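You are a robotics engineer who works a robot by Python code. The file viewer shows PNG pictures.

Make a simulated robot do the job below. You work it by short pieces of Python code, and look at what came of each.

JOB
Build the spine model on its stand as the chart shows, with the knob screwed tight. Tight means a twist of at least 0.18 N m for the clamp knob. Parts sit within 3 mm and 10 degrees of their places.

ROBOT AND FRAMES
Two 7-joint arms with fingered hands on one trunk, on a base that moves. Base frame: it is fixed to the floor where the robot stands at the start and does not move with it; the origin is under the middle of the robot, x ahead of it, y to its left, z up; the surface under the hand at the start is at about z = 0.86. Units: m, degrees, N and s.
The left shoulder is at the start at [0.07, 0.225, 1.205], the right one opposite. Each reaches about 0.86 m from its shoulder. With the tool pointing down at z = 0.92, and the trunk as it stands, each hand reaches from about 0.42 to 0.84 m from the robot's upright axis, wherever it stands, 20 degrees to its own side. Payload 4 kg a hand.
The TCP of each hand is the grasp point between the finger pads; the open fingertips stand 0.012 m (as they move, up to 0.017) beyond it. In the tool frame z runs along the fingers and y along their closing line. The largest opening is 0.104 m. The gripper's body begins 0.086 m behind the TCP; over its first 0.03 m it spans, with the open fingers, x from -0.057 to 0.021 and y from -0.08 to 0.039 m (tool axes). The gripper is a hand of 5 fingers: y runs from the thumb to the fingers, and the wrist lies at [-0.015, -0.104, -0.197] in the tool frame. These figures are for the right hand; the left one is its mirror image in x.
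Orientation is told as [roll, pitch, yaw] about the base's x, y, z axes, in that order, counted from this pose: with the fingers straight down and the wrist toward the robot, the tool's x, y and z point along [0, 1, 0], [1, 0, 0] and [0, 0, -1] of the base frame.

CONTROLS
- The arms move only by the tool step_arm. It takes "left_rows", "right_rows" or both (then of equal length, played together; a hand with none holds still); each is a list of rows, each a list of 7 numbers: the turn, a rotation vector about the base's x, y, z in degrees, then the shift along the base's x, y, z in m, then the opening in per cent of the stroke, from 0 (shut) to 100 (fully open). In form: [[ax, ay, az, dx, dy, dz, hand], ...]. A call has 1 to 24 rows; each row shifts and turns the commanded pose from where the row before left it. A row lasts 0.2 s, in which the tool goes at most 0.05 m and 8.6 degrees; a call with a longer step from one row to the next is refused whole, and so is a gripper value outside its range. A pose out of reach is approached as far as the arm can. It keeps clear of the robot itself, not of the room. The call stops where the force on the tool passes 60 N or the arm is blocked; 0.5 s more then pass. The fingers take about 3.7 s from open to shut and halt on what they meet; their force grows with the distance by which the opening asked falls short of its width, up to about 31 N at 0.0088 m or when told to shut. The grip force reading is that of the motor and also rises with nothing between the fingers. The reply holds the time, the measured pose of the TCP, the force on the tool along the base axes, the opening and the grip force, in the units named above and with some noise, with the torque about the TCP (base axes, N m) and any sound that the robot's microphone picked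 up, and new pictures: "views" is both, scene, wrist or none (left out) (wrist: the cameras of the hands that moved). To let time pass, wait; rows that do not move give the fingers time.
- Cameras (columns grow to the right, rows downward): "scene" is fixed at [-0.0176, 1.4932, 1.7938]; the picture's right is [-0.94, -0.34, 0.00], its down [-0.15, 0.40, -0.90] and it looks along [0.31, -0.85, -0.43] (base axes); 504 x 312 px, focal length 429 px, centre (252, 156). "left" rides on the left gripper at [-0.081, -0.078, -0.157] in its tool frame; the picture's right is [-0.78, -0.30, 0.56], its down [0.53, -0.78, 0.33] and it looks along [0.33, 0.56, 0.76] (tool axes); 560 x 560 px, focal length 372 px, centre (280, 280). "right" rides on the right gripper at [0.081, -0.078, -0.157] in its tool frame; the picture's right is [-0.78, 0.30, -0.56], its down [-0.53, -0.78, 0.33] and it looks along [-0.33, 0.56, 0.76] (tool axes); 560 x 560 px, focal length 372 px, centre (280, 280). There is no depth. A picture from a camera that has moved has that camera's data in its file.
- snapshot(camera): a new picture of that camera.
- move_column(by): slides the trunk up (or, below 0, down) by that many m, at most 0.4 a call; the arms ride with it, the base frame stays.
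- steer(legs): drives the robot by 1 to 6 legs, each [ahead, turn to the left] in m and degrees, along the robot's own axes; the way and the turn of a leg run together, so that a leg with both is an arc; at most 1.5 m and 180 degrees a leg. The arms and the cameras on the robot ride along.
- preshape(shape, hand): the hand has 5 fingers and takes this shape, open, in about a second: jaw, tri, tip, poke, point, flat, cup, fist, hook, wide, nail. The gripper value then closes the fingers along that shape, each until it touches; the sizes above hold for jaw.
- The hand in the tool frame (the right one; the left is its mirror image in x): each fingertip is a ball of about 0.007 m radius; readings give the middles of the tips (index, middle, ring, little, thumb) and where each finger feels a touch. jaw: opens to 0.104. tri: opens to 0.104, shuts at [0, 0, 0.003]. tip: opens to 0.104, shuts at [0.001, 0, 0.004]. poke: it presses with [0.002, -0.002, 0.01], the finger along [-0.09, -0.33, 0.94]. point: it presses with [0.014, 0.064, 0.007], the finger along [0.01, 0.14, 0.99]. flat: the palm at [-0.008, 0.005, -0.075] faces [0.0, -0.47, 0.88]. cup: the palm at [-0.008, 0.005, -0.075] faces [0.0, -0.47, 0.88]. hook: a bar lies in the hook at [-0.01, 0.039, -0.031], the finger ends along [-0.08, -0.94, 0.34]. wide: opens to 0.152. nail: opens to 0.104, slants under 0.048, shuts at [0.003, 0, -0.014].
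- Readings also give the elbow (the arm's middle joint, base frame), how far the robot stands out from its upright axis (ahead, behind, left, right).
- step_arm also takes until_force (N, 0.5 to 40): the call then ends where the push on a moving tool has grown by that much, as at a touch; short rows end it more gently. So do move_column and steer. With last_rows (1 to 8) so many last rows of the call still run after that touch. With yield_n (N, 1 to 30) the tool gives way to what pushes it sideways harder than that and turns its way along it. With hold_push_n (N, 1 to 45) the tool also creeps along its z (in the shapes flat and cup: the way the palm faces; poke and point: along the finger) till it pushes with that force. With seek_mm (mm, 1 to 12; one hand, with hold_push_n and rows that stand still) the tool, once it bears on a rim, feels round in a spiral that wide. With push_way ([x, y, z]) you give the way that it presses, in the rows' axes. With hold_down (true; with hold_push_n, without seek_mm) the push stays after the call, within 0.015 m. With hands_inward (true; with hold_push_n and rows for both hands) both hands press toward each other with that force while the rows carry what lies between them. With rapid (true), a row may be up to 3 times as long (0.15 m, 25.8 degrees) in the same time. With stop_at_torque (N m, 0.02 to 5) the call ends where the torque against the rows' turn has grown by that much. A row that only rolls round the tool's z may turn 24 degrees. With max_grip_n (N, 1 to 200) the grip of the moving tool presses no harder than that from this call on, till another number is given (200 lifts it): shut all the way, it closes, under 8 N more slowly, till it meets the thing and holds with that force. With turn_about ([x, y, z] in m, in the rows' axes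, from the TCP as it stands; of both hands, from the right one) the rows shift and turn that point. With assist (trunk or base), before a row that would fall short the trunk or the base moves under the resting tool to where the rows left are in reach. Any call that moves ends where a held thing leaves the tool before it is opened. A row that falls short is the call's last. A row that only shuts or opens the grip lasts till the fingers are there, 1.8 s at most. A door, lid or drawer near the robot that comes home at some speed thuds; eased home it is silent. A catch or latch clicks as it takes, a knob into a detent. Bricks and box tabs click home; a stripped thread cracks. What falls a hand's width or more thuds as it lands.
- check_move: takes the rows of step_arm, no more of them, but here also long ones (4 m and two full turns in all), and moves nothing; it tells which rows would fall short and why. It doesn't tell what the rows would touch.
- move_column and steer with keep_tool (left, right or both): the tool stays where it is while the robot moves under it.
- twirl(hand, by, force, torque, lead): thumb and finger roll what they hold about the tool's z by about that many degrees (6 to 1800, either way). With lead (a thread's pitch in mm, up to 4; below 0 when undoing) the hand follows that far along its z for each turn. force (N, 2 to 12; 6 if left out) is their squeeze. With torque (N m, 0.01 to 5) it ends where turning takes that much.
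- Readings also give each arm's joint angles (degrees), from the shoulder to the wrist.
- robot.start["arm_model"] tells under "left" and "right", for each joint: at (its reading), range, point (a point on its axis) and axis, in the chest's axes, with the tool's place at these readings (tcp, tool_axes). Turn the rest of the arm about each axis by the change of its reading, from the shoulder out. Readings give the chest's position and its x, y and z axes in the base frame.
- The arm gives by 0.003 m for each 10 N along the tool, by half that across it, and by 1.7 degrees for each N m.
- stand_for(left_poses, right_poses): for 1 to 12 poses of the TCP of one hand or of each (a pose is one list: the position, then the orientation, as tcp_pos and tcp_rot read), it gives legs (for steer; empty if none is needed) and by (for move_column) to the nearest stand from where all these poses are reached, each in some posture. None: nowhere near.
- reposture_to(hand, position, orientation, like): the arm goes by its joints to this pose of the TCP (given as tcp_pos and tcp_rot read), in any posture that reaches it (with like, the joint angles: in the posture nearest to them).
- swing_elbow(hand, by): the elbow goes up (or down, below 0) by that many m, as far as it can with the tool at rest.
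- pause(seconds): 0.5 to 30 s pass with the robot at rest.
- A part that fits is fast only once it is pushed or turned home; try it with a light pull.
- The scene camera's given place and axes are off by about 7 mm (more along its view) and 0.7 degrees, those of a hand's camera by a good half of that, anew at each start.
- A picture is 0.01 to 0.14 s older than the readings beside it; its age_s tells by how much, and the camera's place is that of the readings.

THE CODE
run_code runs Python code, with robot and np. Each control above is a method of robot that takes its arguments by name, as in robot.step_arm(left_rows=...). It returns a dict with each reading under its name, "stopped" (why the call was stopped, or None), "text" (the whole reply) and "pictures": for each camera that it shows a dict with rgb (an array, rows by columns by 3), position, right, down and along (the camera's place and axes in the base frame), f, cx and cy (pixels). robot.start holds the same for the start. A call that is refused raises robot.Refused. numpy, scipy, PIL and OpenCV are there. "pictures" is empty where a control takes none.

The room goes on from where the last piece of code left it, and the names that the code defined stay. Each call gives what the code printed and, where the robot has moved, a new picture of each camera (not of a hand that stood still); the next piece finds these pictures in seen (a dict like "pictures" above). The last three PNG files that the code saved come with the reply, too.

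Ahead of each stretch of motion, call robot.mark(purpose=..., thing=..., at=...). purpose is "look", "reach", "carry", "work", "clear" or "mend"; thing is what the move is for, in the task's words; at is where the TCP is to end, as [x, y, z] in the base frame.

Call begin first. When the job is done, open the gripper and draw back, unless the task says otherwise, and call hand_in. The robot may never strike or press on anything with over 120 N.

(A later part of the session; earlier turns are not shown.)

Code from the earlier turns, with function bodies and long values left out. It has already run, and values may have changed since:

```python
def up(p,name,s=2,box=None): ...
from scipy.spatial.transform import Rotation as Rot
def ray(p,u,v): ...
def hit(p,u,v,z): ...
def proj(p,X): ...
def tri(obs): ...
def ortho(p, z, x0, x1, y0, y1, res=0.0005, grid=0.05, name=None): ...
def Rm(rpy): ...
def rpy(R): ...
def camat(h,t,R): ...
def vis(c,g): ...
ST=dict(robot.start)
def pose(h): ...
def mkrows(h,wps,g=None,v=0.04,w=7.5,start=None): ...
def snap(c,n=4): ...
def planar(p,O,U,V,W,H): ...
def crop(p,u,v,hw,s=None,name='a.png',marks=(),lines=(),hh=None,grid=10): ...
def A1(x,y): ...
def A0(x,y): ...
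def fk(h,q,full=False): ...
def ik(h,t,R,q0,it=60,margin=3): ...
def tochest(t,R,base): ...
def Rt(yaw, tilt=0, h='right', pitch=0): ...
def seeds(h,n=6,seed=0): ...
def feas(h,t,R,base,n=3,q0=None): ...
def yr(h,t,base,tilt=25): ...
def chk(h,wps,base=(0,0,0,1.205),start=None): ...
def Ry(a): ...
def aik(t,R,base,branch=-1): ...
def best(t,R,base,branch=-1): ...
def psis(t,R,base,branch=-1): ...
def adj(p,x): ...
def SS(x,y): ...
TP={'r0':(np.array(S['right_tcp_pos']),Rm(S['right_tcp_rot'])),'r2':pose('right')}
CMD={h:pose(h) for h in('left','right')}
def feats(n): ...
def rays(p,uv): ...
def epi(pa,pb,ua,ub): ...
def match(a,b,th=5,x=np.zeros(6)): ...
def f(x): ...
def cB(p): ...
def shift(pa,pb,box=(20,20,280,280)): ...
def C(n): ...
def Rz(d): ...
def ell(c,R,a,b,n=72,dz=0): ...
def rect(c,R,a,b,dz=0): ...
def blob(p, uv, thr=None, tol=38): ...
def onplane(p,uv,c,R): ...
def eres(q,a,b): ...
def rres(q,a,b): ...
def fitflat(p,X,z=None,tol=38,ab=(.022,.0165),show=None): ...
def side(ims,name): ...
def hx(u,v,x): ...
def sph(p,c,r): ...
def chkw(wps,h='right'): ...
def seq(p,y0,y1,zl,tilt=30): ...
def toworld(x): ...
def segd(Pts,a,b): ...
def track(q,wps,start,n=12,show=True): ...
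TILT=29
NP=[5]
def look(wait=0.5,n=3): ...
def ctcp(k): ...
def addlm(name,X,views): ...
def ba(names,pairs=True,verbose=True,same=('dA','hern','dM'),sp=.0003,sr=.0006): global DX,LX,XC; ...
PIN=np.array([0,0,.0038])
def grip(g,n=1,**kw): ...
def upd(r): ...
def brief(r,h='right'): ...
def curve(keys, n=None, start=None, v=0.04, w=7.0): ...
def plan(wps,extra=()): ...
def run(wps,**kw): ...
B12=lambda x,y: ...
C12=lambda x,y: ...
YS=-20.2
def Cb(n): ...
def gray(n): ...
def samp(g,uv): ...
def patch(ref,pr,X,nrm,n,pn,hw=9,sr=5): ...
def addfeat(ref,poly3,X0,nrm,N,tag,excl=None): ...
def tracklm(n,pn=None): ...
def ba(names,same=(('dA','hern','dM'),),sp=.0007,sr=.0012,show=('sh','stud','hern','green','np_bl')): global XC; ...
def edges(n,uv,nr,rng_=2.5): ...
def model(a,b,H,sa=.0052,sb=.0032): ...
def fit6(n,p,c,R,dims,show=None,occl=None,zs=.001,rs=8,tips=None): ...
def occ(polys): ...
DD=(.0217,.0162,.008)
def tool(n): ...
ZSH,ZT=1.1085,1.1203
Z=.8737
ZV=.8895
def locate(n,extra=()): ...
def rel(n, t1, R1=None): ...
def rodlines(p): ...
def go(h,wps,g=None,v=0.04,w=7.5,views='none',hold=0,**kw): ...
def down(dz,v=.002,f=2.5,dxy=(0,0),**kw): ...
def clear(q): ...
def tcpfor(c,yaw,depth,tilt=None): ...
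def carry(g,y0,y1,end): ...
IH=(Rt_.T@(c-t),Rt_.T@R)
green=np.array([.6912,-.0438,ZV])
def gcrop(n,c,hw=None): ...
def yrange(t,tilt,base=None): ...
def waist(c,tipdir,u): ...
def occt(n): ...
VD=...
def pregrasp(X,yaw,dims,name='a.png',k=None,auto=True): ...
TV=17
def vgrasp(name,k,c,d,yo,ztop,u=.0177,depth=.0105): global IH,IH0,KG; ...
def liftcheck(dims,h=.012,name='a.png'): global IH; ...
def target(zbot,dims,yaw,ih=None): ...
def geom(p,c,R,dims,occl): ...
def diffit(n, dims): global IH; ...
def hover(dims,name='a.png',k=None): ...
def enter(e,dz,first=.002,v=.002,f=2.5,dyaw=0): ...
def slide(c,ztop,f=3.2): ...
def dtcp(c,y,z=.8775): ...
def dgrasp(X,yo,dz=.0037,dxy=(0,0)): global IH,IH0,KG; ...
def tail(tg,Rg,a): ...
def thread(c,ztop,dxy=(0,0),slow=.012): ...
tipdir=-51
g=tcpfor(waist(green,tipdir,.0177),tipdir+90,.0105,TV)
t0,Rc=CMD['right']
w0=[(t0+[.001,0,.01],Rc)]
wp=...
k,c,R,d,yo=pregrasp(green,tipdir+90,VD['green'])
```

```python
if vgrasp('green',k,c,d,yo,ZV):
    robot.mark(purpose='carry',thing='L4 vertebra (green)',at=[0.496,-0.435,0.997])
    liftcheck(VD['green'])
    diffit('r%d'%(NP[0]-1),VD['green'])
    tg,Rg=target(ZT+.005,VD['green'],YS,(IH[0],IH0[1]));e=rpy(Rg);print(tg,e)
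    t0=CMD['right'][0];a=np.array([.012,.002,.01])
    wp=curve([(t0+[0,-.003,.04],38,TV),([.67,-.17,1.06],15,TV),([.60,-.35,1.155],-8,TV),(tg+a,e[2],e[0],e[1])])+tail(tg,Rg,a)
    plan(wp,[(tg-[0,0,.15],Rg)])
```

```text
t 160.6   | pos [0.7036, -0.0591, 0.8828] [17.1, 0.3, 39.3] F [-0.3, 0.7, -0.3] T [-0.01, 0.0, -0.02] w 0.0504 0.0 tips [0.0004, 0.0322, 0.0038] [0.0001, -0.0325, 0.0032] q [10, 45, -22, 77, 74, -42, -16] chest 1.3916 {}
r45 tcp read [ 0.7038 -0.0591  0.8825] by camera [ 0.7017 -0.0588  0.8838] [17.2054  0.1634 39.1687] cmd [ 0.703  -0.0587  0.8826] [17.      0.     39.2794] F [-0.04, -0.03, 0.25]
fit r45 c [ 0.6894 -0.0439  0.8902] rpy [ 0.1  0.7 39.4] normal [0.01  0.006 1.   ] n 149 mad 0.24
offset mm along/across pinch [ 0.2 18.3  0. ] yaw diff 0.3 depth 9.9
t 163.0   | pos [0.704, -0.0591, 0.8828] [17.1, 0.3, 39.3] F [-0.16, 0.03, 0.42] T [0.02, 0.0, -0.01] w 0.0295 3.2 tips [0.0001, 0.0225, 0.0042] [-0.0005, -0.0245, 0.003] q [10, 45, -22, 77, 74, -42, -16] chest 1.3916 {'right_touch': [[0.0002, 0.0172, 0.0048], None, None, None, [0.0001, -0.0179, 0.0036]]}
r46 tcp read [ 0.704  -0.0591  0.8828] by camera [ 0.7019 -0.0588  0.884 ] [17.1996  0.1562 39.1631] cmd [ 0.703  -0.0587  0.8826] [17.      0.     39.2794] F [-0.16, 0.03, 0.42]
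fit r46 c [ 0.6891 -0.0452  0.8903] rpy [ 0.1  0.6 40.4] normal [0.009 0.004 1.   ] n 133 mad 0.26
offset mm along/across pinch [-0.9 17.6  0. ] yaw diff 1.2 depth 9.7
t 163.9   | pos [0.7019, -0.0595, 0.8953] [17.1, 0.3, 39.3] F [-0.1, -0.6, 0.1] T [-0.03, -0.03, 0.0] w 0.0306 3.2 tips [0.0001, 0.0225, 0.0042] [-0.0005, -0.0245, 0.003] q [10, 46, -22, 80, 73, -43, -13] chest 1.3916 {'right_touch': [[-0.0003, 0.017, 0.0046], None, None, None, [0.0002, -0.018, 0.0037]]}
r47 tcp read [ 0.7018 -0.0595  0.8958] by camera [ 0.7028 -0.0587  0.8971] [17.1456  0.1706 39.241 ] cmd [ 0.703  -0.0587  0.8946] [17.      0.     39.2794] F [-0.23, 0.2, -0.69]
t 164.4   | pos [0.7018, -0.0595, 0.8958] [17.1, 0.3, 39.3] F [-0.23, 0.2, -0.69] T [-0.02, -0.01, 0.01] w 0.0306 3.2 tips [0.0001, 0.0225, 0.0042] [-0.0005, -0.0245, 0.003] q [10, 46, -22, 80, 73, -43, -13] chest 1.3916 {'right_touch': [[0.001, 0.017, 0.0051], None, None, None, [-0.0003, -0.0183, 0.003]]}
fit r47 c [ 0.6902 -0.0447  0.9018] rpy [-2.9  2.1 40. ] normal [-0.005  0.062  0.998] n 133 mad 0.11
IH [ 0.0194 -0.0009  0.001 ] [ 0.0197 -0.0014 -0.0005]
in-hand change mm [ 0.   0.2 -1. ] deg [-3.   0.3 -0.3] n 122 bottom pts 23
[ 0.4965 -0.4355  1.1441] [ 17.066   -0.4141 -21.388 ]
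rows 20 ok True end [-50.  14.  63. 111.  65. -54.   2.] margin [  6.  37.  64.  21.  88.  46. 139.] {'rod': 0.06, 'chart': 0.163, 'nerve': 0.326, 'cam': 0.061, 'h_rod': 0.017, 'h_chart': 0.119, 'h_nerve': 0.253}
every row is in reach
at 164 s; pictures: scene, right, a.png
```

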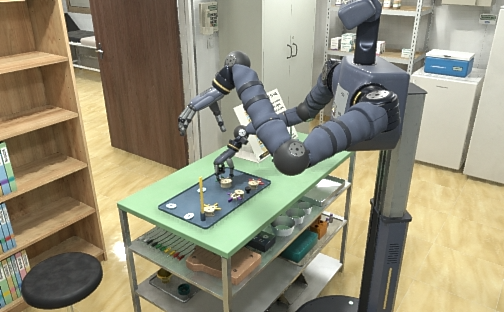

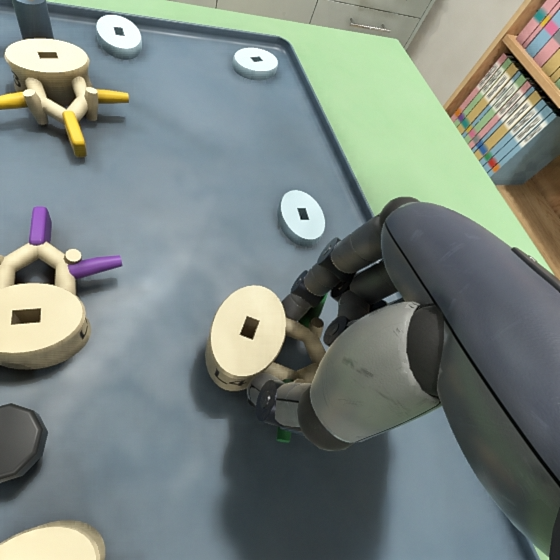

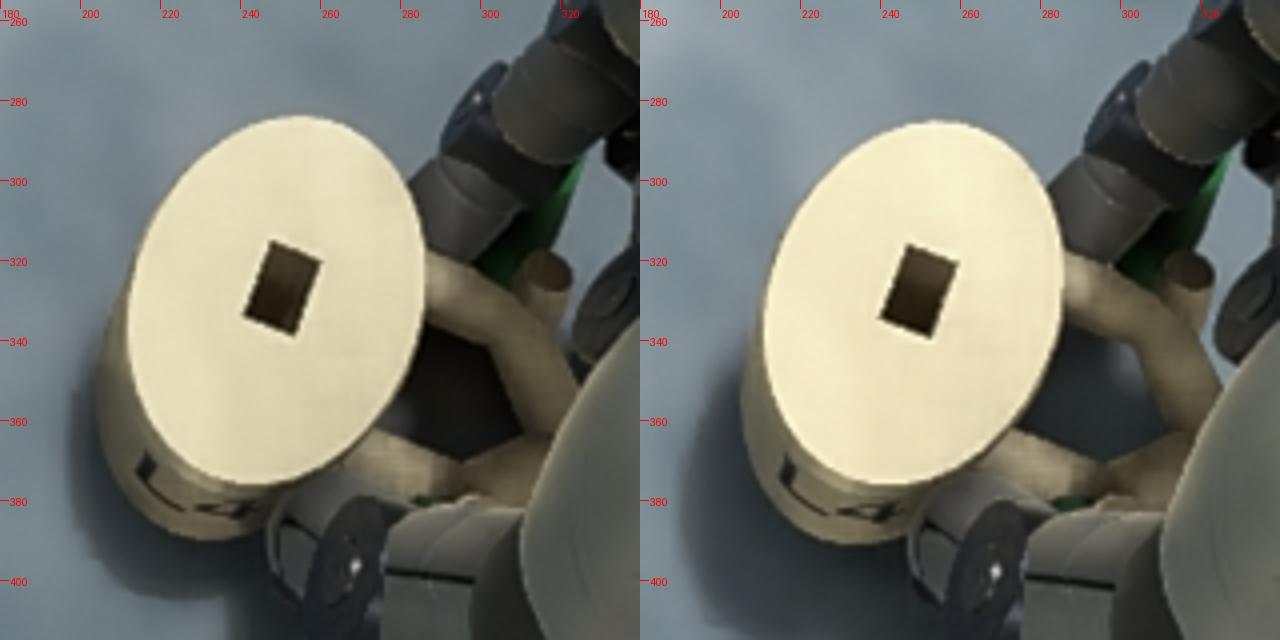

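```python
r=go('right',[(CMD['right'][0]+[0,0,.01],None,None,.003)],max_grip_n=7)
k=look();DX[k]=np.zeros(6);brief(ST);diffit(k,VD['green'])
```

```text
t 165.7   | pos [0.7032, -0.0595, 0.9055] [17.0, 0.2, 39.1] F [0.0, 0.7, -0.3] T [-0.01, -0.02, -0.01] w 0.0296 4.1 tips [0.0001, 0.0225, 0.0042] [0.0015, -0.0236, 0.0035] q [10, 47, -22, 81, 73, -44, -12] chest 1.3916 {'right_touch': [[0.0003, 0.0172, 0.0038], None, None, None, [-0.0007, -0.0181, 0.0039]]}
r48 tcp read [ 0.7034 -0.0595  0.9051] by camera [ 0.7023 -0.0582  0.9055] [17.0535  0.1993 39.1879] cmd [ 0.703  -0.0587  0.9046] [17.      0.     39.2794] F [0.07, -0.04, -0.67]
t 166.2   | pos [0.7034, -0.0595, 0.9051] [17.1, 0.2, 39.2] F [0.07, -0.04, -0.67] T [0.0, 0.0, 0.01] w 0.0296 4.7 tips [0.0001, 0.0225, 0.0042] [0.0015, -0.0236, 0.0035] q [10, 47, -22, 81, 73, -44, -12] chest 1.3916 {'right_touch': [[0.0, 0.0178, 0.0037], None, None, None, [0.0001, -0.0179, 0.0034]]}
in-hand change mm [ 0.1  0.5 -1.3] deg [-3.1 -0.6 -0.8] n 116 bottom pts 21
at 166 s; pictures: scene, right
```

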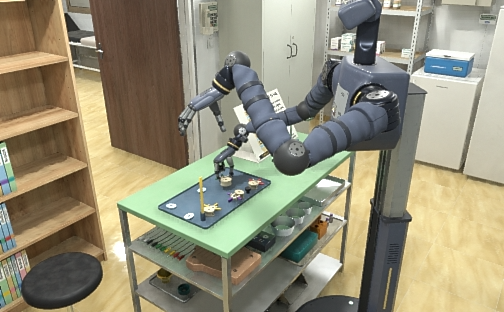

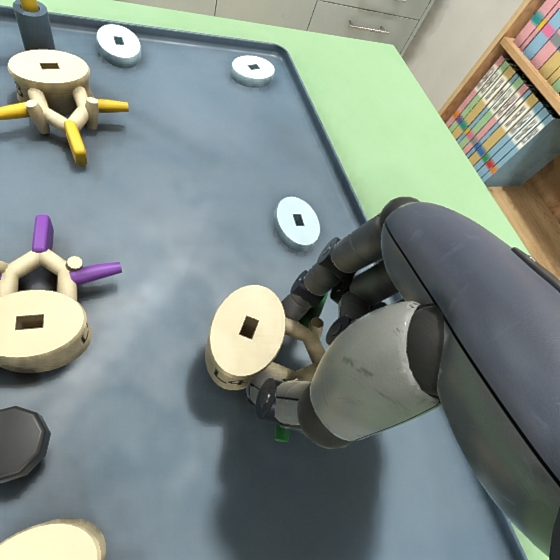

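```python
def level():
    # true level pose in the hand at the grasp, plus the change since
    Rt0=tool(KG)[1];y=Rot.from_matrix(Rt0@IH0[1]).as_euler('xyz',degrees=True)[2]
    return IH[0],Rt0.T@Rz(y)@Rot.from_rotvec(Rot.from_matrix(IH0[1].T@IH[1]).as_rotvec()*[.9,.7,1]).as_matrix()
tg,Rg=target(ZT+.007,VD['green'],YS,level());e=rpy(Rg);print(tg,e)
t0=CMD['right'][0];a=np.array([.012,.002,.01])
wp=curve([(t0+[0,-.003,.035],38,TV),([.67,-.17,1.06],15,18),([.60,-.35,1.16],-8,19),(tg+a,e[2],e[0],e[1])])+tail(tg,Rg,a)
plan(wp,[(tg-[0,0,.15],Rg)])
r=run(wp);k,c,R,e=hover(VD['green'])
```

```text
[ 0.4966 -0.4356  1.1453] [ 19.9629   0.6197 -20.583 ]
rows 19 ok True end [-50.  15.  64. 108.  70. -55.  -1.] margin [  6.  38.  64.  23.  84.  45. 140.] {'rod': 0.064, 'chart': 0.166, 'nerve': 0.327, 'cam': 0.062, 'h_rod': 0.02, 'h_chart': 0.119, 'h_nerve': 0.253}
every row is in reach
t 170.3   | pos [0.4954, -0.4377, 1.1461] [20.0, 0.7, -20.7] F [0.0, -0.7, 0.3] T [-0.05, 0.02, 0.02] w 0.0285 7.5 tips [0.0001, 0.0225, 0.0042] [0.0012, -0.0231, 0.0031] q [-47, 21, 86, 121, 74, -81, 11] chest 1.3914 {'right_touch': [[-0.0007, 0.0166, 0.0048], None, None, None, [-0.0004, -0.0181, 0.0041]]}
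r49 tcp read [ 0.4955 -0.4377  1.1462] by camera [ 0.4957 -0.437   1.1458] [ 19.9251   0.6546 -20.5868] cmd [ 0.4966 -0.4356  1.1453] [ 19.9629   0.6197 -20.583 ] F [-0.02, 0.06, -0.51]
locate r49 54 dx [-0.5 -0.9 -0.5 -0.4  0.3  1.2] mad 0.09 tool [ 0.4962 -0.4363  1.1466] [ 19.94   0.67 -20.66]
in-hand change mm [ 0.6  0.4 -1.5] deg [-3.9 -0.4 -1.1] n 113 bottom pts 21
bottom-stud mm [-0.3 -1.3  8. ] in stand axes [ 0.2 -1.3  8. ] top [ 0.4 -0.9 32. ] rpy to stand [-1.   0.6 -0.4] top z 1.1523
at 171 s; pictures: scene, right, a.png
```

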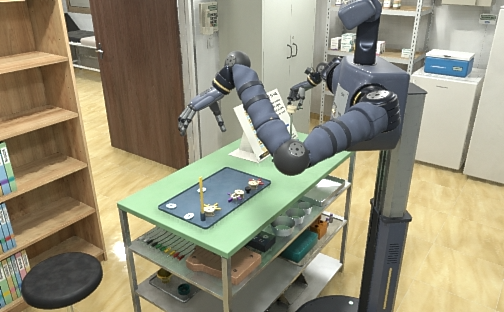

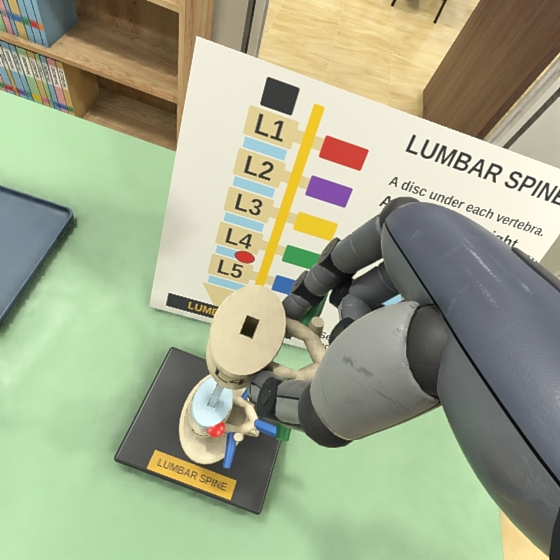

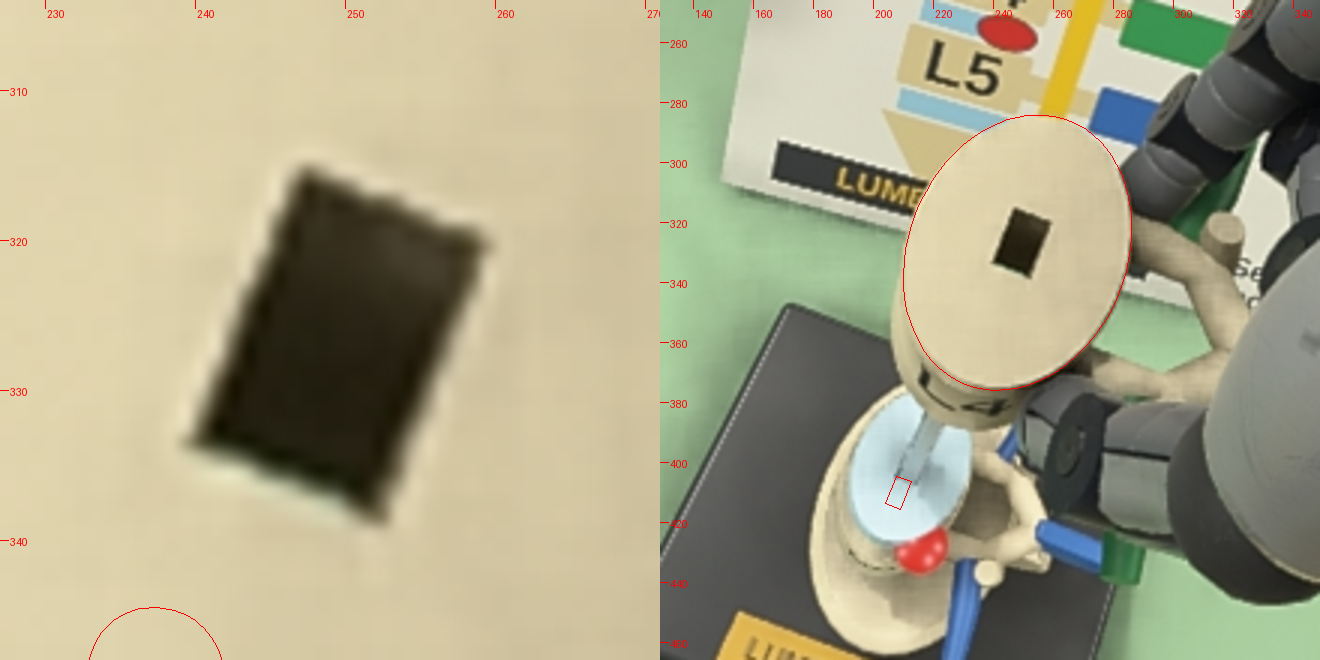

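```python
r=enter(e,.006,first=.003,v=.003)
k,c,R,e=hover(VD['green'])
es=Rz(YS).T@e
if abs(es[1])<.001 and abs(es[0])<.002:
    r=enter(e*.8,e[2]+.007,first=.001);k,c,R,e=hover(VD['green'],'b.png')
```

```text
t 171.9   | pos [0.4983, -0.4357, 1.1409] [20.0, 0.6, -20.7] F [-0.2, 0.1, -0.4] T [0.0, 0.03, -0.01] w 0.0285 7.1 tips [0.0001, 0.0225, 0.0042] [0.0003, -0.0228, 0.0034] q [-47, 20, 85, 121, 74, -80, 11] chest 1.3914 {'right_touch': [[-0.0004, 0.0176, 0.0056], None, None, None, [-0.0003, -0.0172, 0.0041]]}
r50 tcp read [ 0.4985 -0.4359  1.1405] by camera [ 0.4966 -0.4353  1.1405] [ 20.0234   0.6422 -20.7588] cmd [ 0.4969 -0.4343  1.1393] [ 19.9629   0.6197 -20.583 ] F [-0.13, 0.25, -0.62]
locate r50 54 dx [-0.4 -0.8  0.2 -0.1  0.4 -2.4] mad 0.09 tool [ 0.4974 -0.4351  1.1406] [ 19.93   0.64 -20.66]
in-hand change mm [ 0.7  0.4 -1.6] deg [-3.8 -0.4 -1. ] n 116 bottom pts 22
bottom-stud mm [ 1. -0.  2.] in stand axes [0.9 0.3 2. ] top [ 1.2  0.7 26. ] rpy to stand [-0.9  0.6 -0.2] top z 1.1463
t 173.9   | pos [0.4954, -0.4351, 1.1306] [20.0, 0.7, -20.7] F [-0.4, 0.1, -0.9] T [-0.01, -0.02, -0.01] w 0.0285 6.3 tips [0.0001, 0.0225, 0.0042] [0.0003, -0.0228, 0.0034] q [-46, 19, 84, 120, 73, -80, 10] chest 1.3914 {'right_touch': [[0.0, 0.0171, 0.0045], None, None, None, [0.0, -0.0178, 0.004]]}
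r51 tcp read [ 0.4956 -0.4352  1.1307] by camera [ 0.4966 -0.4358  1.1325] [ 20.0007   0.5833 -20.6026] cmd [ 0.4961 -0.4343  1.1303] [ 19.9629   0.6197 -20.583 ] F [0.08, -0.13, -0.88]
locate r51 55 dx [-1.1  0.5  0.5 -1.9  0.5  0.3] mad 0.09 tool [ 0.4961 -0.435   1.1314] [ 19.95   0.67 -20.66]
in-hand change mm [ 0.7  0.4 -1.7] deg [-3.7 -0.5 -0.9] n 116 bottom pts 22
bottom-stud mm [-0.3  0.1 -7.3] in stand axes [-0.3  0.  -7.3] top [-0.1  0.3 16.7] rpy to stand [-0.8  0.5 -0.1] top z 1.137
at 174 s; pictures: scene, right, a.png, b.png
```

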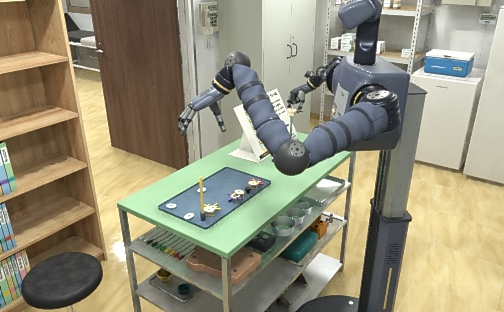

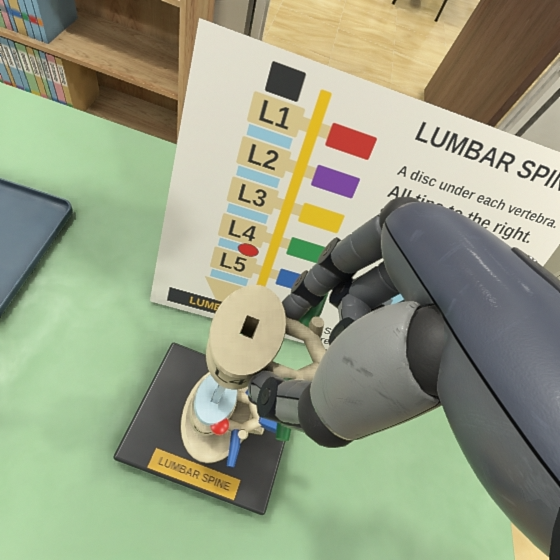

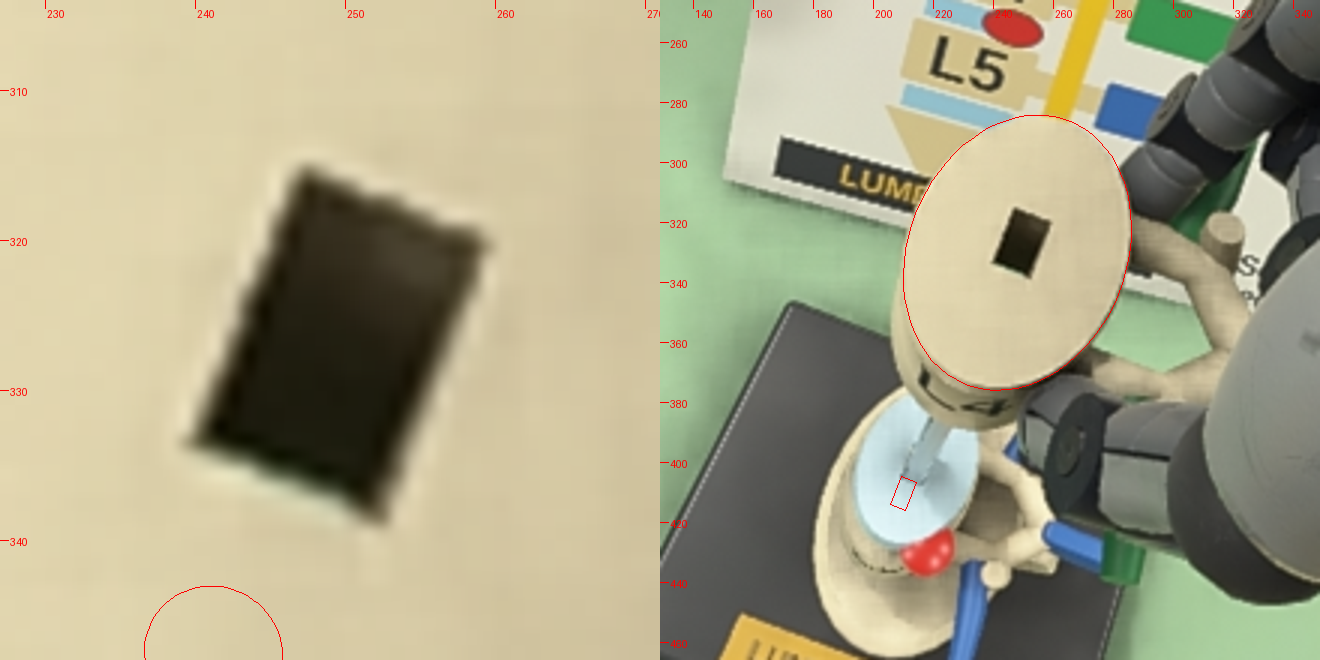

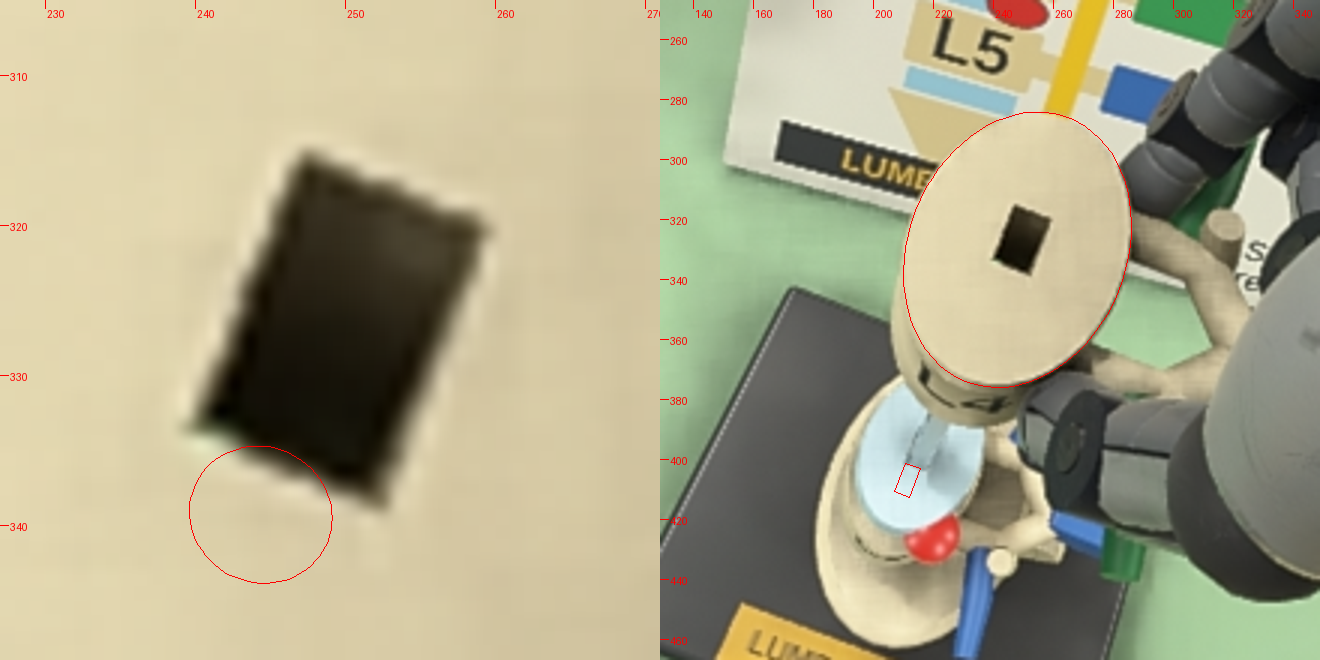

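```python
r=thread(c,1.004,(.0002,-.0002))
k,c,R,e=hover(VD['green']);brief(ST)
```

```text
t 181.7 STOP: stopped in row 22 (right hand): the force on the tool changed by as much as was asked; the commanded pose now  | pos [0.4954, -0.4352, 1.0003] [20.0, 0.7, -20.7] F [-1.3, 0.5, 0.6] T [0.0, 0.04, 0.0] w 0.028 6.5 tips [0.0001, 0.0206, 0.0034] [0.0005, -0.0227, 0.0029] q [-40, 11, 71, 109, 65, -66, -5] chest 1.3914 {'right_touch': [[0.0007, 0.017, 0.004], None, None, None, [0.0007, -0.0185, 0.0042]], 'stopped in row 22 (right hand)': "the force on the tool changed by as much as was asked; the commanded pose now lies on the row's line, as far along as the tool got"}
r52 tcp read [ 0.4954 -0.4352  1.0003] by camera [ 0.4959 -0.4348  1.002 ] [ 19.9769   0.5718 -20.6869] cmd [ 0.4963 -0.4345  1.0003] [ 19.9629   0.6197 -20.583 ] F [-0.56, 0.32, 1.52]
locate r52 51 dx [ 0.3  0.1  0.8 -1.4  0.4 -0.7] mad 0.08 tool [ 0.496  -0.4354  1.0013] [ 19.92   0.64 -20.69]
in-hand change mm [ 0.3  0.7 -0.6] deg [-2.9 -0.8 -2.4] n 100 bottom pts 21
bottom-stud mm [  -0.3    0.3 -136.4] in stand axes [  -0.4    0.2 -136.4] top [  -0.3    0.2 -112.4] rpy to stand [-0.1  0.2 -1.7] top z 1.0079
t 182.2   | pos [0.4954, -0.4352, 1.0003] [20.0, 0.7, -20.7] F [-0.56, 0.32, 1.52] T [0.01, 0.01, -0.02] w 0.028 7.0 tips [0.0001, 0.0206, 0.0034] [0.0005, -0.0227, 0.0029] q [-40, 11, 71, 109, 65, -66, -5] chest 1.3914 {'right_touch': [[0.0, 0.0166, 0.0042], None, None, None, [0.0007, -0.0184, 0.0044]]}
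at 182 s; pictures: scene, right, a.png
```

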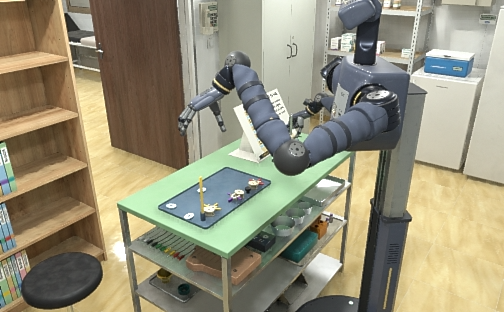

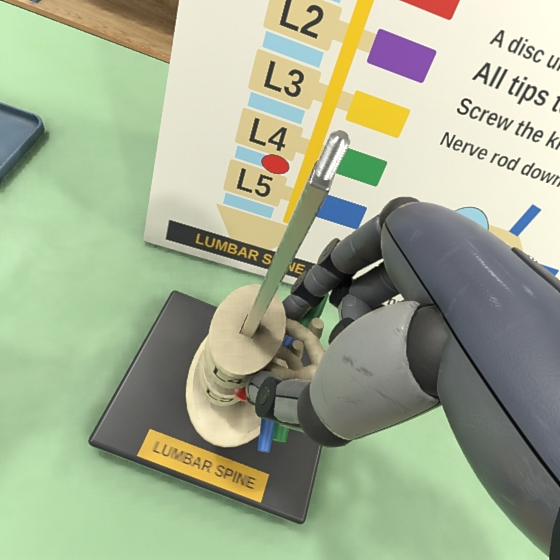

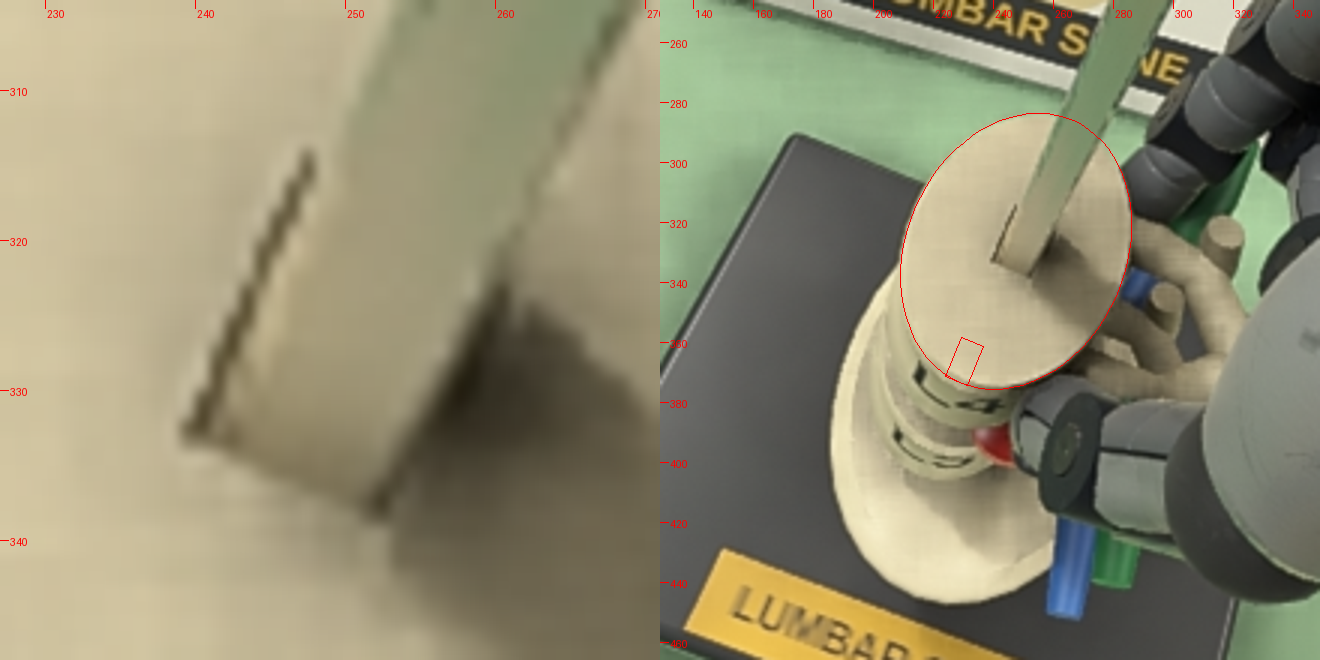

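```python
robot.mark(purpose='clear',thing='L4 vertebra (green)',at=[0.498,-0.455,1.14])
r=grip(50)
dM=np.array([.7787,.0188,Z]);yh=-19;g=dtcp(dM,yh)+[-.001,0,0];t0,Rc=CMD['right']
def leave(t0):return [(t0+[-.002,-.008,min(.06,(1.125-t0[2])*.55)],-20,19),([.498,-.455,max(1.125,t0[2]+.04)],-17,19),([.545,-.42,1.16],-10,21)]
w0=[(t0+[0,-.001,.012],Rc)]
wp=w0+curve(leave(t0)+[([.63,-.30,1.135],-8,24),([.745,-.06,1.01],-16,28),(g+[0,0,.042],yh,TILT)],start=w0[-1])+[(g+[0,0,z],Rt(yh,TILT)) for z in(.032,.026,.024)]
plan(wp,[(g,Rt(yh,TILT))])
```

```text
t 183.7   | pos [0.4974, -0.4357, 0.9995] [20.0, 0.7, -20.7] F [0.13, 0.08, 0.31] T [0.02, 0.0, 0.04] w 0.0522 0.0 tips [-0.0003, 0.0332, 0.0041] [0.0002, -0.034, 0.0027] q [-40, 11, 70, 109, 65, -66, -5] chest 1.3914 {}
rows 26 ok True end [ 12.  17.  -8.  75.   2. -42.  65.] margin [ 18.  34.  62.  23.  85.  34. 107.] {'rod': 0.065, 'chart': 0.194, 'nerve': 0.223, 'cam': 0.067, 'h_rod': 0.017, 'h_chart': 0.113, 'h_nerve': 0.195}
every row is in reach
at 184 s; pictures: scene, right
```

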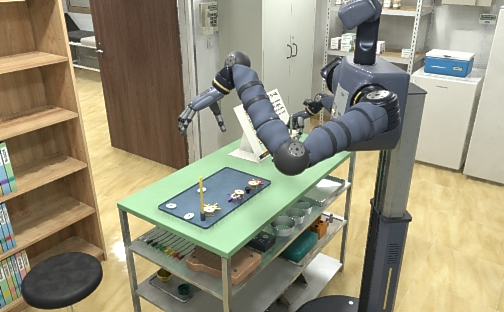

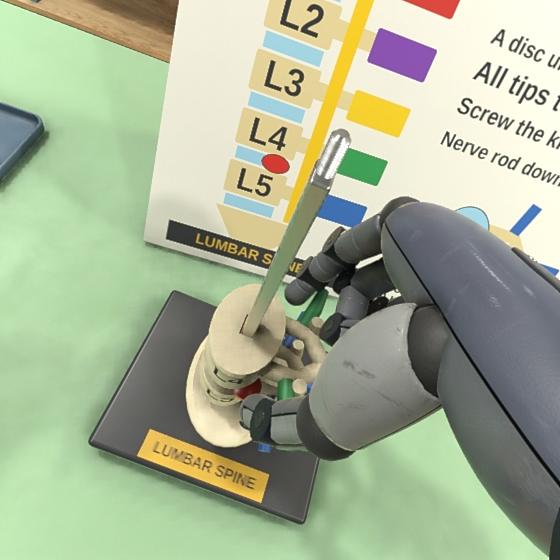

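```python
wp=w0+curve(leave(t0)+[([.63,-.30,1.135],-8,24),([.745,-.06,1.01],-16,28),(g+[0,0,.036],yh,TILT)],start=w0[-1],n=21)+[(g+[0,0,z],Rt(yh,TILT)) for z in(.027,.024)]
robot.mark(purpose='reach',thing='third disc',at=g.round(3).tolist())
r=run([(a,b,50 if i<4 else 41) for i,(a,b) in enumerate(wp)])
k,c,R,d,yo=pregrasp(dM,71,DD,None)
def dapproach(X,k,c,d,yo,g,name='a.png'):
    t,R=tool(k);y=rpy(R)[2];t0,Rc=CMD['right'];dy=(yo-90-y+90)%180-90
    lag=(t+TP[k][0])/2-t0
    sh=d-Rz(y)@[-.0005,0,0]+.5*lag*[1,1,0];R1=Rz(dy)@Rc;g2=np.r_[t0[:2]+sh[:2]+(Rc@PIN-R1@PIN)[:2],g[2]]
    r=go('right',[(g2+[0,0,.016],R1,None,.006),(g2+[0,0,.003],None,None,.004)],until_force=2.5)
    return pregrasp(np.r_[c[:2],X[2]],yo,DD,name)
k,c,R,d,yo=dapproach(dM,k,c,d,yo,g)
```

```text
t 188.8   | pos [0.7792, 0.017, 0.9011] [29.1, 0.3, -18.7] F [-0.7, -0.3, -0.6] T [-0.01, -0.01, 0.04] w 0.0426 0.1 tips [0.0005, 0.0283, 0.0045] [0.0001, -0.0285, 0.0032] q [12, 16, -6, 80, 3, -46, 63] chest 1.3914 {}
r53 tcp read [0.779  0.017  0.9011] by camera [0.7786 0.0177 0.9024] [ 29.1604   0.1895 -18.716 ] cmd [0.778  0.0167 0.9015] [ 29.   0. -19.] F [-0.29, 0.04, 0.07]
fit r53 c [0.7794 0.0193 0.8745] rpy [ 0.  -0.  71.2] normal [ 0. -0.  1.] n 99 mad 0.12
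offset mm along/across pinch [0.6 0.1 0. ] yaw diff -0.1 depth -25.0
t 191.0   | pos [0.7797, 0.0161, 0.8795] [29.1, 0.2, -19.2] F [0.0, 0.7, 0.0] T [-0.01, -0.02, -0.02] w 0.0426 0.2 tips [0.0005, 0.0283, 0.0045] [0.0001, -0.0285, 0.0032] q [12, 16, -7, 76, 2, -43, 65] chest 1.3914 {}
r54 tcp read [0.7799 0.0159 0.8797] by camera [0.779  0.0165 0.8797] [ 29.0839   0.1601 -19.1762] cmd [0.7795 0.0168 0.8805] [ 29.       0.     -19.0828] F [-0.32, -0.12, -0.1]
fit r54 c [0.7786 0.0184 0.8733] rpy [ 0.  -0.  71.3] normal [ 0.    -0.001  1.   ] n 116 mad 0.13
a.png origin 222 295 scale 8
offset mm along/across pinch [-0.6  0.   0. ] yaw diff 0.4 depth -3.4
at 192 s; pictures: scene, right, a.png
```

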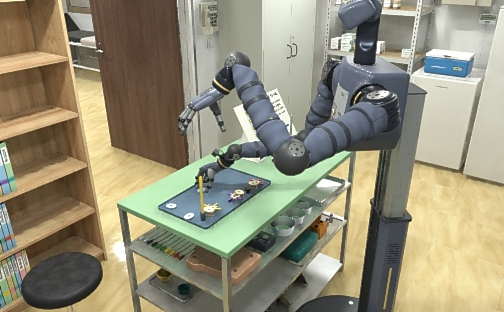

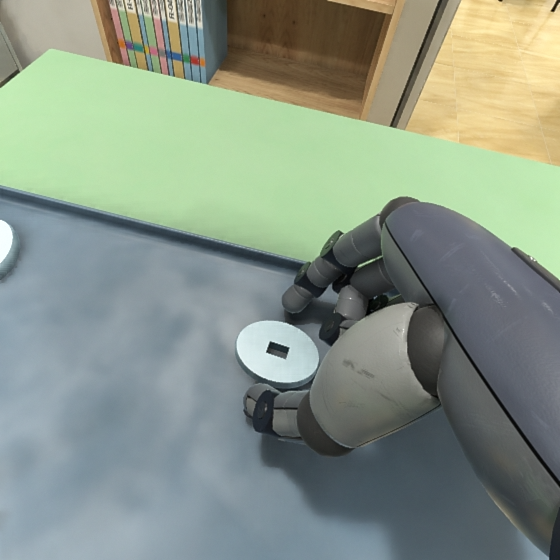

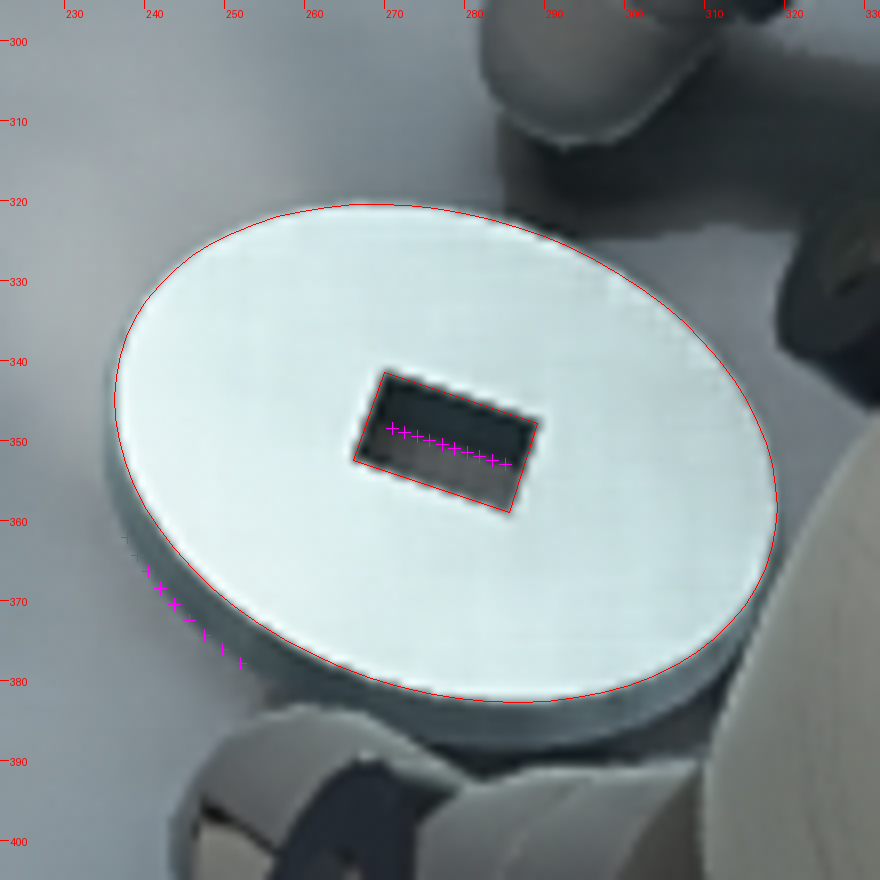

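```python
if dgrasp(dM,71.2,dxy=(-.0002,-.0005)):
    robot.mark(purpose='carry',thing='third disc',at=[0.502,-0.417,1.018])
    liftcheck(DD)
    tg,Rg=target(ZT+.005,DD,YS+180,(IH[0],IH0[1]));e=rpy(Rg);print(tg,e)
    t0=CMD['right'][0];a=np.array([.008,.008,.012])
    wp=curve([(t0+[-.003,-.004,.04],-16,TILT),([.70,-.14,1.05],22,TILT),([.61,-.29,1.15],54,TILT),(tg+a,e[2],e[0],e[1])])+tail(tg,Rg,a)
    plan(wp,[(tg-[0,0,.12],Rg)])
```

```text
t 192.6   | pos [0.7778, 0.0162, 0.8767] [29.1, 0.2, -19.2] F [-0.3, -0.4, 1.2] T [-0.03, 0.01, 0.04] w 0.0426 0.0 tips [0.0005, 0.0283, 0.0045] [0.0001, -0.0285, 0.0032] q [12, 16, -7, 75, 2, -42, 65] chest 1.3914 {'right_touch': [None, None, None, None, [-0.0049, -0.0323, 0.0121]]}
t 194.1   | pos [0.7779, 0.0165, 0.8765] [29.1, 0.2, -19.2] F [0.2, 0.01, 1.23] T [-0.01, 0.02, 0.0] w 0.0304 3.3 tips [0.0001, 0.02, 0.0043] [0.0013, -0.0237, 0.0027] q [12, 16, -7, 75, 2, -42, 65] chest 1.3914 {'right_touch': [[-0.0004, 0.0174, 0.0062], None, None, None, [0.0, -0.0192, 0.0055]]}
r55 tcp read [0.7779 0.0165 0.8765] by camera [0.7791 0.0168 0.877 ] [ 29.1439   0.2202 -19.1459] cmd [0.7793 0.0163 0.8768] [ 29.       0.     -19.0828] F [0.2, 0.01, 1.23]
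fit r55 c [0.7793 0.0194 0.8739] rpy [ 0.  -0.  70.7] normal [ 0.    -0.001  1.   ] n 98 mad 0.14
offset mm along/across pinch [-0.3  0.8  0. ] yaw diff -0.1 depth -0.1
t 195.2   | pos [0.78, 0.0158, 0.8887] [29.0, 0.3, -19.2] F [0.0, -0.1, -0.2] T [0.02, 0.01, 0.04] w 0.0304 3.5 tips [0.0001, 0.02, 0.0043] [-0.0002, -0.0226, 0.0033] q [12, 16, -7, 77, 2, -44, 64] chest 1.3914 {'right_touch': [[-0.0001, 0.0161, 0.0043], None, None, None, [0.0, -0.0168, 0.0041]]}
r56 tcp read [0.7802 0.0161 0.8889] by camera [0.7808 0.016  0.8889] [ 29.0571   0.258  -19.2152] cmd [0.7793 0.0163 0.8888] [ 29.       0.     -19.0828] F [0.06, 0.29, 0.37]
t 195.7   | pos [0.7802, 0.0161, 0.8889] [29.1, 0.2, -19.3] F [0.06, 0.29, 0.37] T [-0.02, -0.01, 0.01] w 0.0304 3.5 tips [0.0001, 0.02, 0.0043] [-0.0002, -0.0226, 0.0033] q [12, 16, -7, 77, 2, -44, 64] chest 1.3914 {'right_touch': [[0.0008, 0.0159, 0.0037], None, None, None, [-0.0001, -0.0159, 0.0047]]}
fit r56 c [0.7807 0.0184 0.8862] rpy [ 1.1  0.1 70.8] normal [ 0.018 -0.005  1.   ] n 97 mad 0.13
IH [ 0.0006 -0.0008  0.0035] [ 0.0007 -0.0007  0.0039]
[ 0.5045 -0.4175  1.136 ] [29.1178  0.1809 69.9496]
rows 21 ok True end [ -39.   55.   44.   68.  105. -103.  -76.] margin [19. 40. 82. 44. 52.  1. 96.] {'rod': 0.067, 'chart': 0.131, 'nerve': 0.225, 'cam': 0.072, 'h_rod': 0.012, 'h_chart': 0.117, 'h_nerve': 0.197}
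every row is in reach
at 196 s; pictures: scene, right, a.png
```

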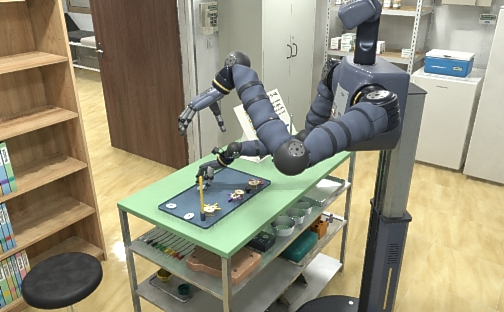

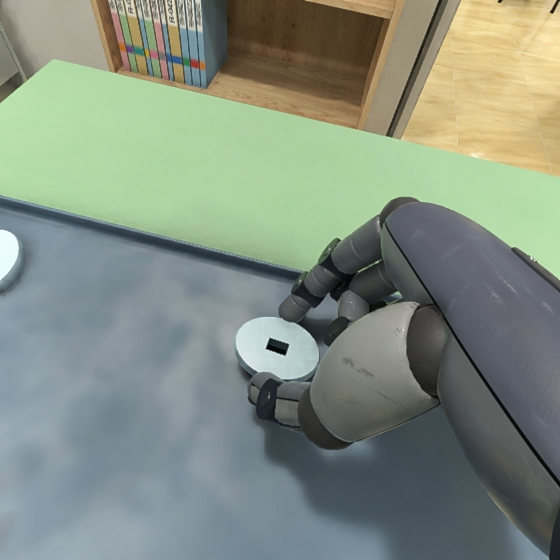

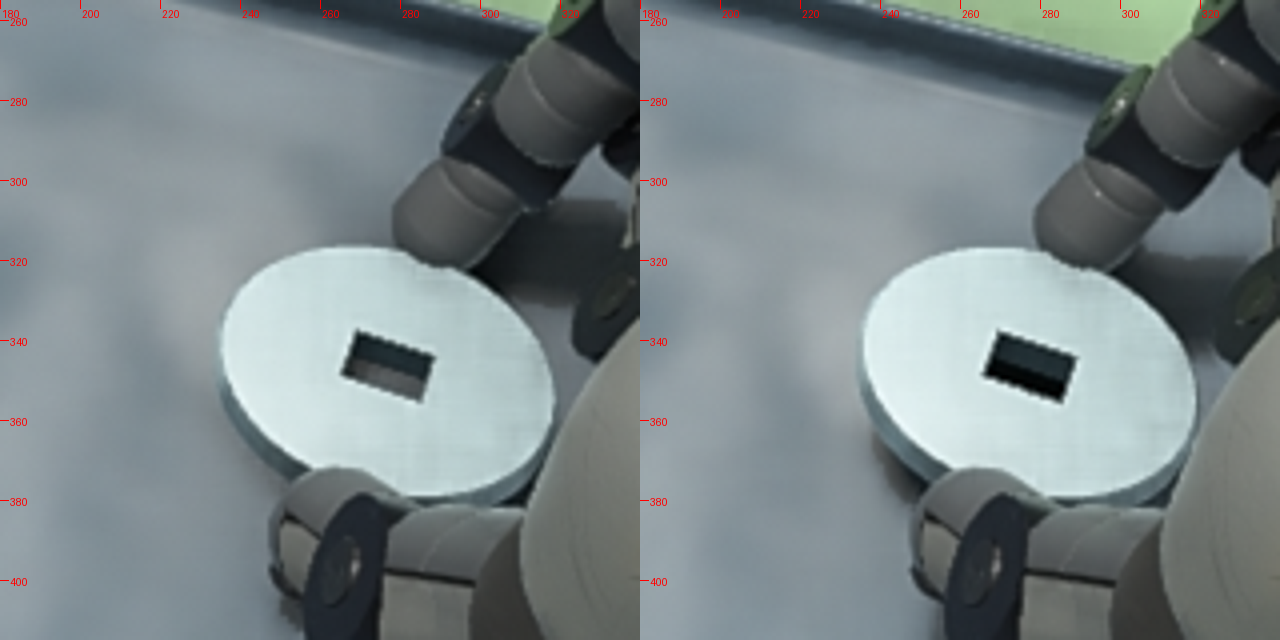

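```python
def onstud(dims,depth):
    k,c,R,e=hover(dims)
    if np.linalg.norm(e[:2])>.005 or R[2,2]<np.cos(np.radians(6)) or e[2]<.001:print('CHECK');return k,c,R,e
    es=Rz(YS).T@e
    if abs(es[1])>.0012 or abs(es[0])>.002:
        enter(e,max(.0005,e[2]-.0025),first=max(.0004,e[2]-.003),v=.003);k,c,R,e=hover(dims);es=Rz(YS).T@e
        if abs(es[1])>.0012 or abs(es[0])>.002:print('CHECK');return k,c,R,e
    enter(e*.85,e[2]+depth,first=min(.002,e[2]/2));return hover(dims,'b.png')
r=run(wp)
if not r['stopped']:k,c,R,e=onstud(DD,.008)
```

```text
t 200.2   | pos [0.5063, -0.4175, 1.1352] [29.2, 0.2, 69.8] F [0.0, 1.0, -1.0] T [0.02, -0.01, 0.0] w 0.0304 3.0 tips [0.0001, 0.02, 0.0043] [0.0005, -0.0226, 0.0037] q [-47, 57, 64, 78, 110, -114, -62] chest 1.3904 {'right_touch': [[0.0018, 0.0159, 0.0044], None, None, None, [0.0008, -0.0169, 0.005]]}
r57 tcp read [ 0.5062 -0.4176  1.1352] by camera [ 0.5061 -0.4192  1.1364] [29.1311  0.2824 69.7888] cmd [ 0.5045 -0.4175  1.136 ] [29.1178  0.1809 69.9496] F [0.0, 0.17, 0.18]
locate r57 22 dx [-0.3 -0.6  0.1  0.7 -0.2  1.1] mad 0.07 tool [ 0.5057 -0.4185  1.1367] [29.19  0.25 69.75]
in-hand change mm [-0.1 -0.2 -0.5] deg [-0.4 -1.1  0.1] n 87 bottom pts 13
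bottom-stud mm [ 1.1 -0.5  4.8] in stand axes [ 1.2 -0.1  4.8] top [ 1.4 -0.1 12.8] rpy to stand [ -0.3  -1.1 179.9] top z 1.1331
t 202.4   | pos [0.5053, -0.4192, 1.1211] [29.2, 0.2, 69.8] F [-0.6, 1.1, -0.2] T [0.0, 0.0, -0.02] w 0.0307 3.0 tips [0.0001, 0.02, 0.0043] [-0.0014, -0.0234, 0.003] q [-46, 56, 62, 78, 109, -113, -64] chest 1.3904 {'right_touch': [[0.0009, 0.0159, 0.0033], None, None, None, [-0.0014, -0.0167, 0.0051]]}
r58 tcp read [ 0.5054 -0.4192  1.1213] by camera [ 0.5048 -0.4182  1.1218] [29.2192  0.2247 69.8029] cmd [ 0.5036 -0.4171  1.1232] [29.1178  0.1809 69.9496] F [-0.1, 0.09, 0.13]
locate r58 20 dx [-0.2 -0.4 -1.   0.   0.1  0.9] mad 0.07 tool [ 0.5044 -0.4184  1.1228] [29.24  0.23 69.76]
in-hand change mm [-0.5  0.1  0.1] deg [-0.  -0.5  2.2] n 86 bottom pts 15
bottom-stud mm [ 0.1 -0.9 -8.5] in stand axes [ 0.4 -0.8 -8.5] top [ 0.5 -0.8 -0.5] rpy to stand [  -0.    -0.6 -178. ] top z 1.1198
at 203 s; pictures: scene, right, a.png, b.png
```

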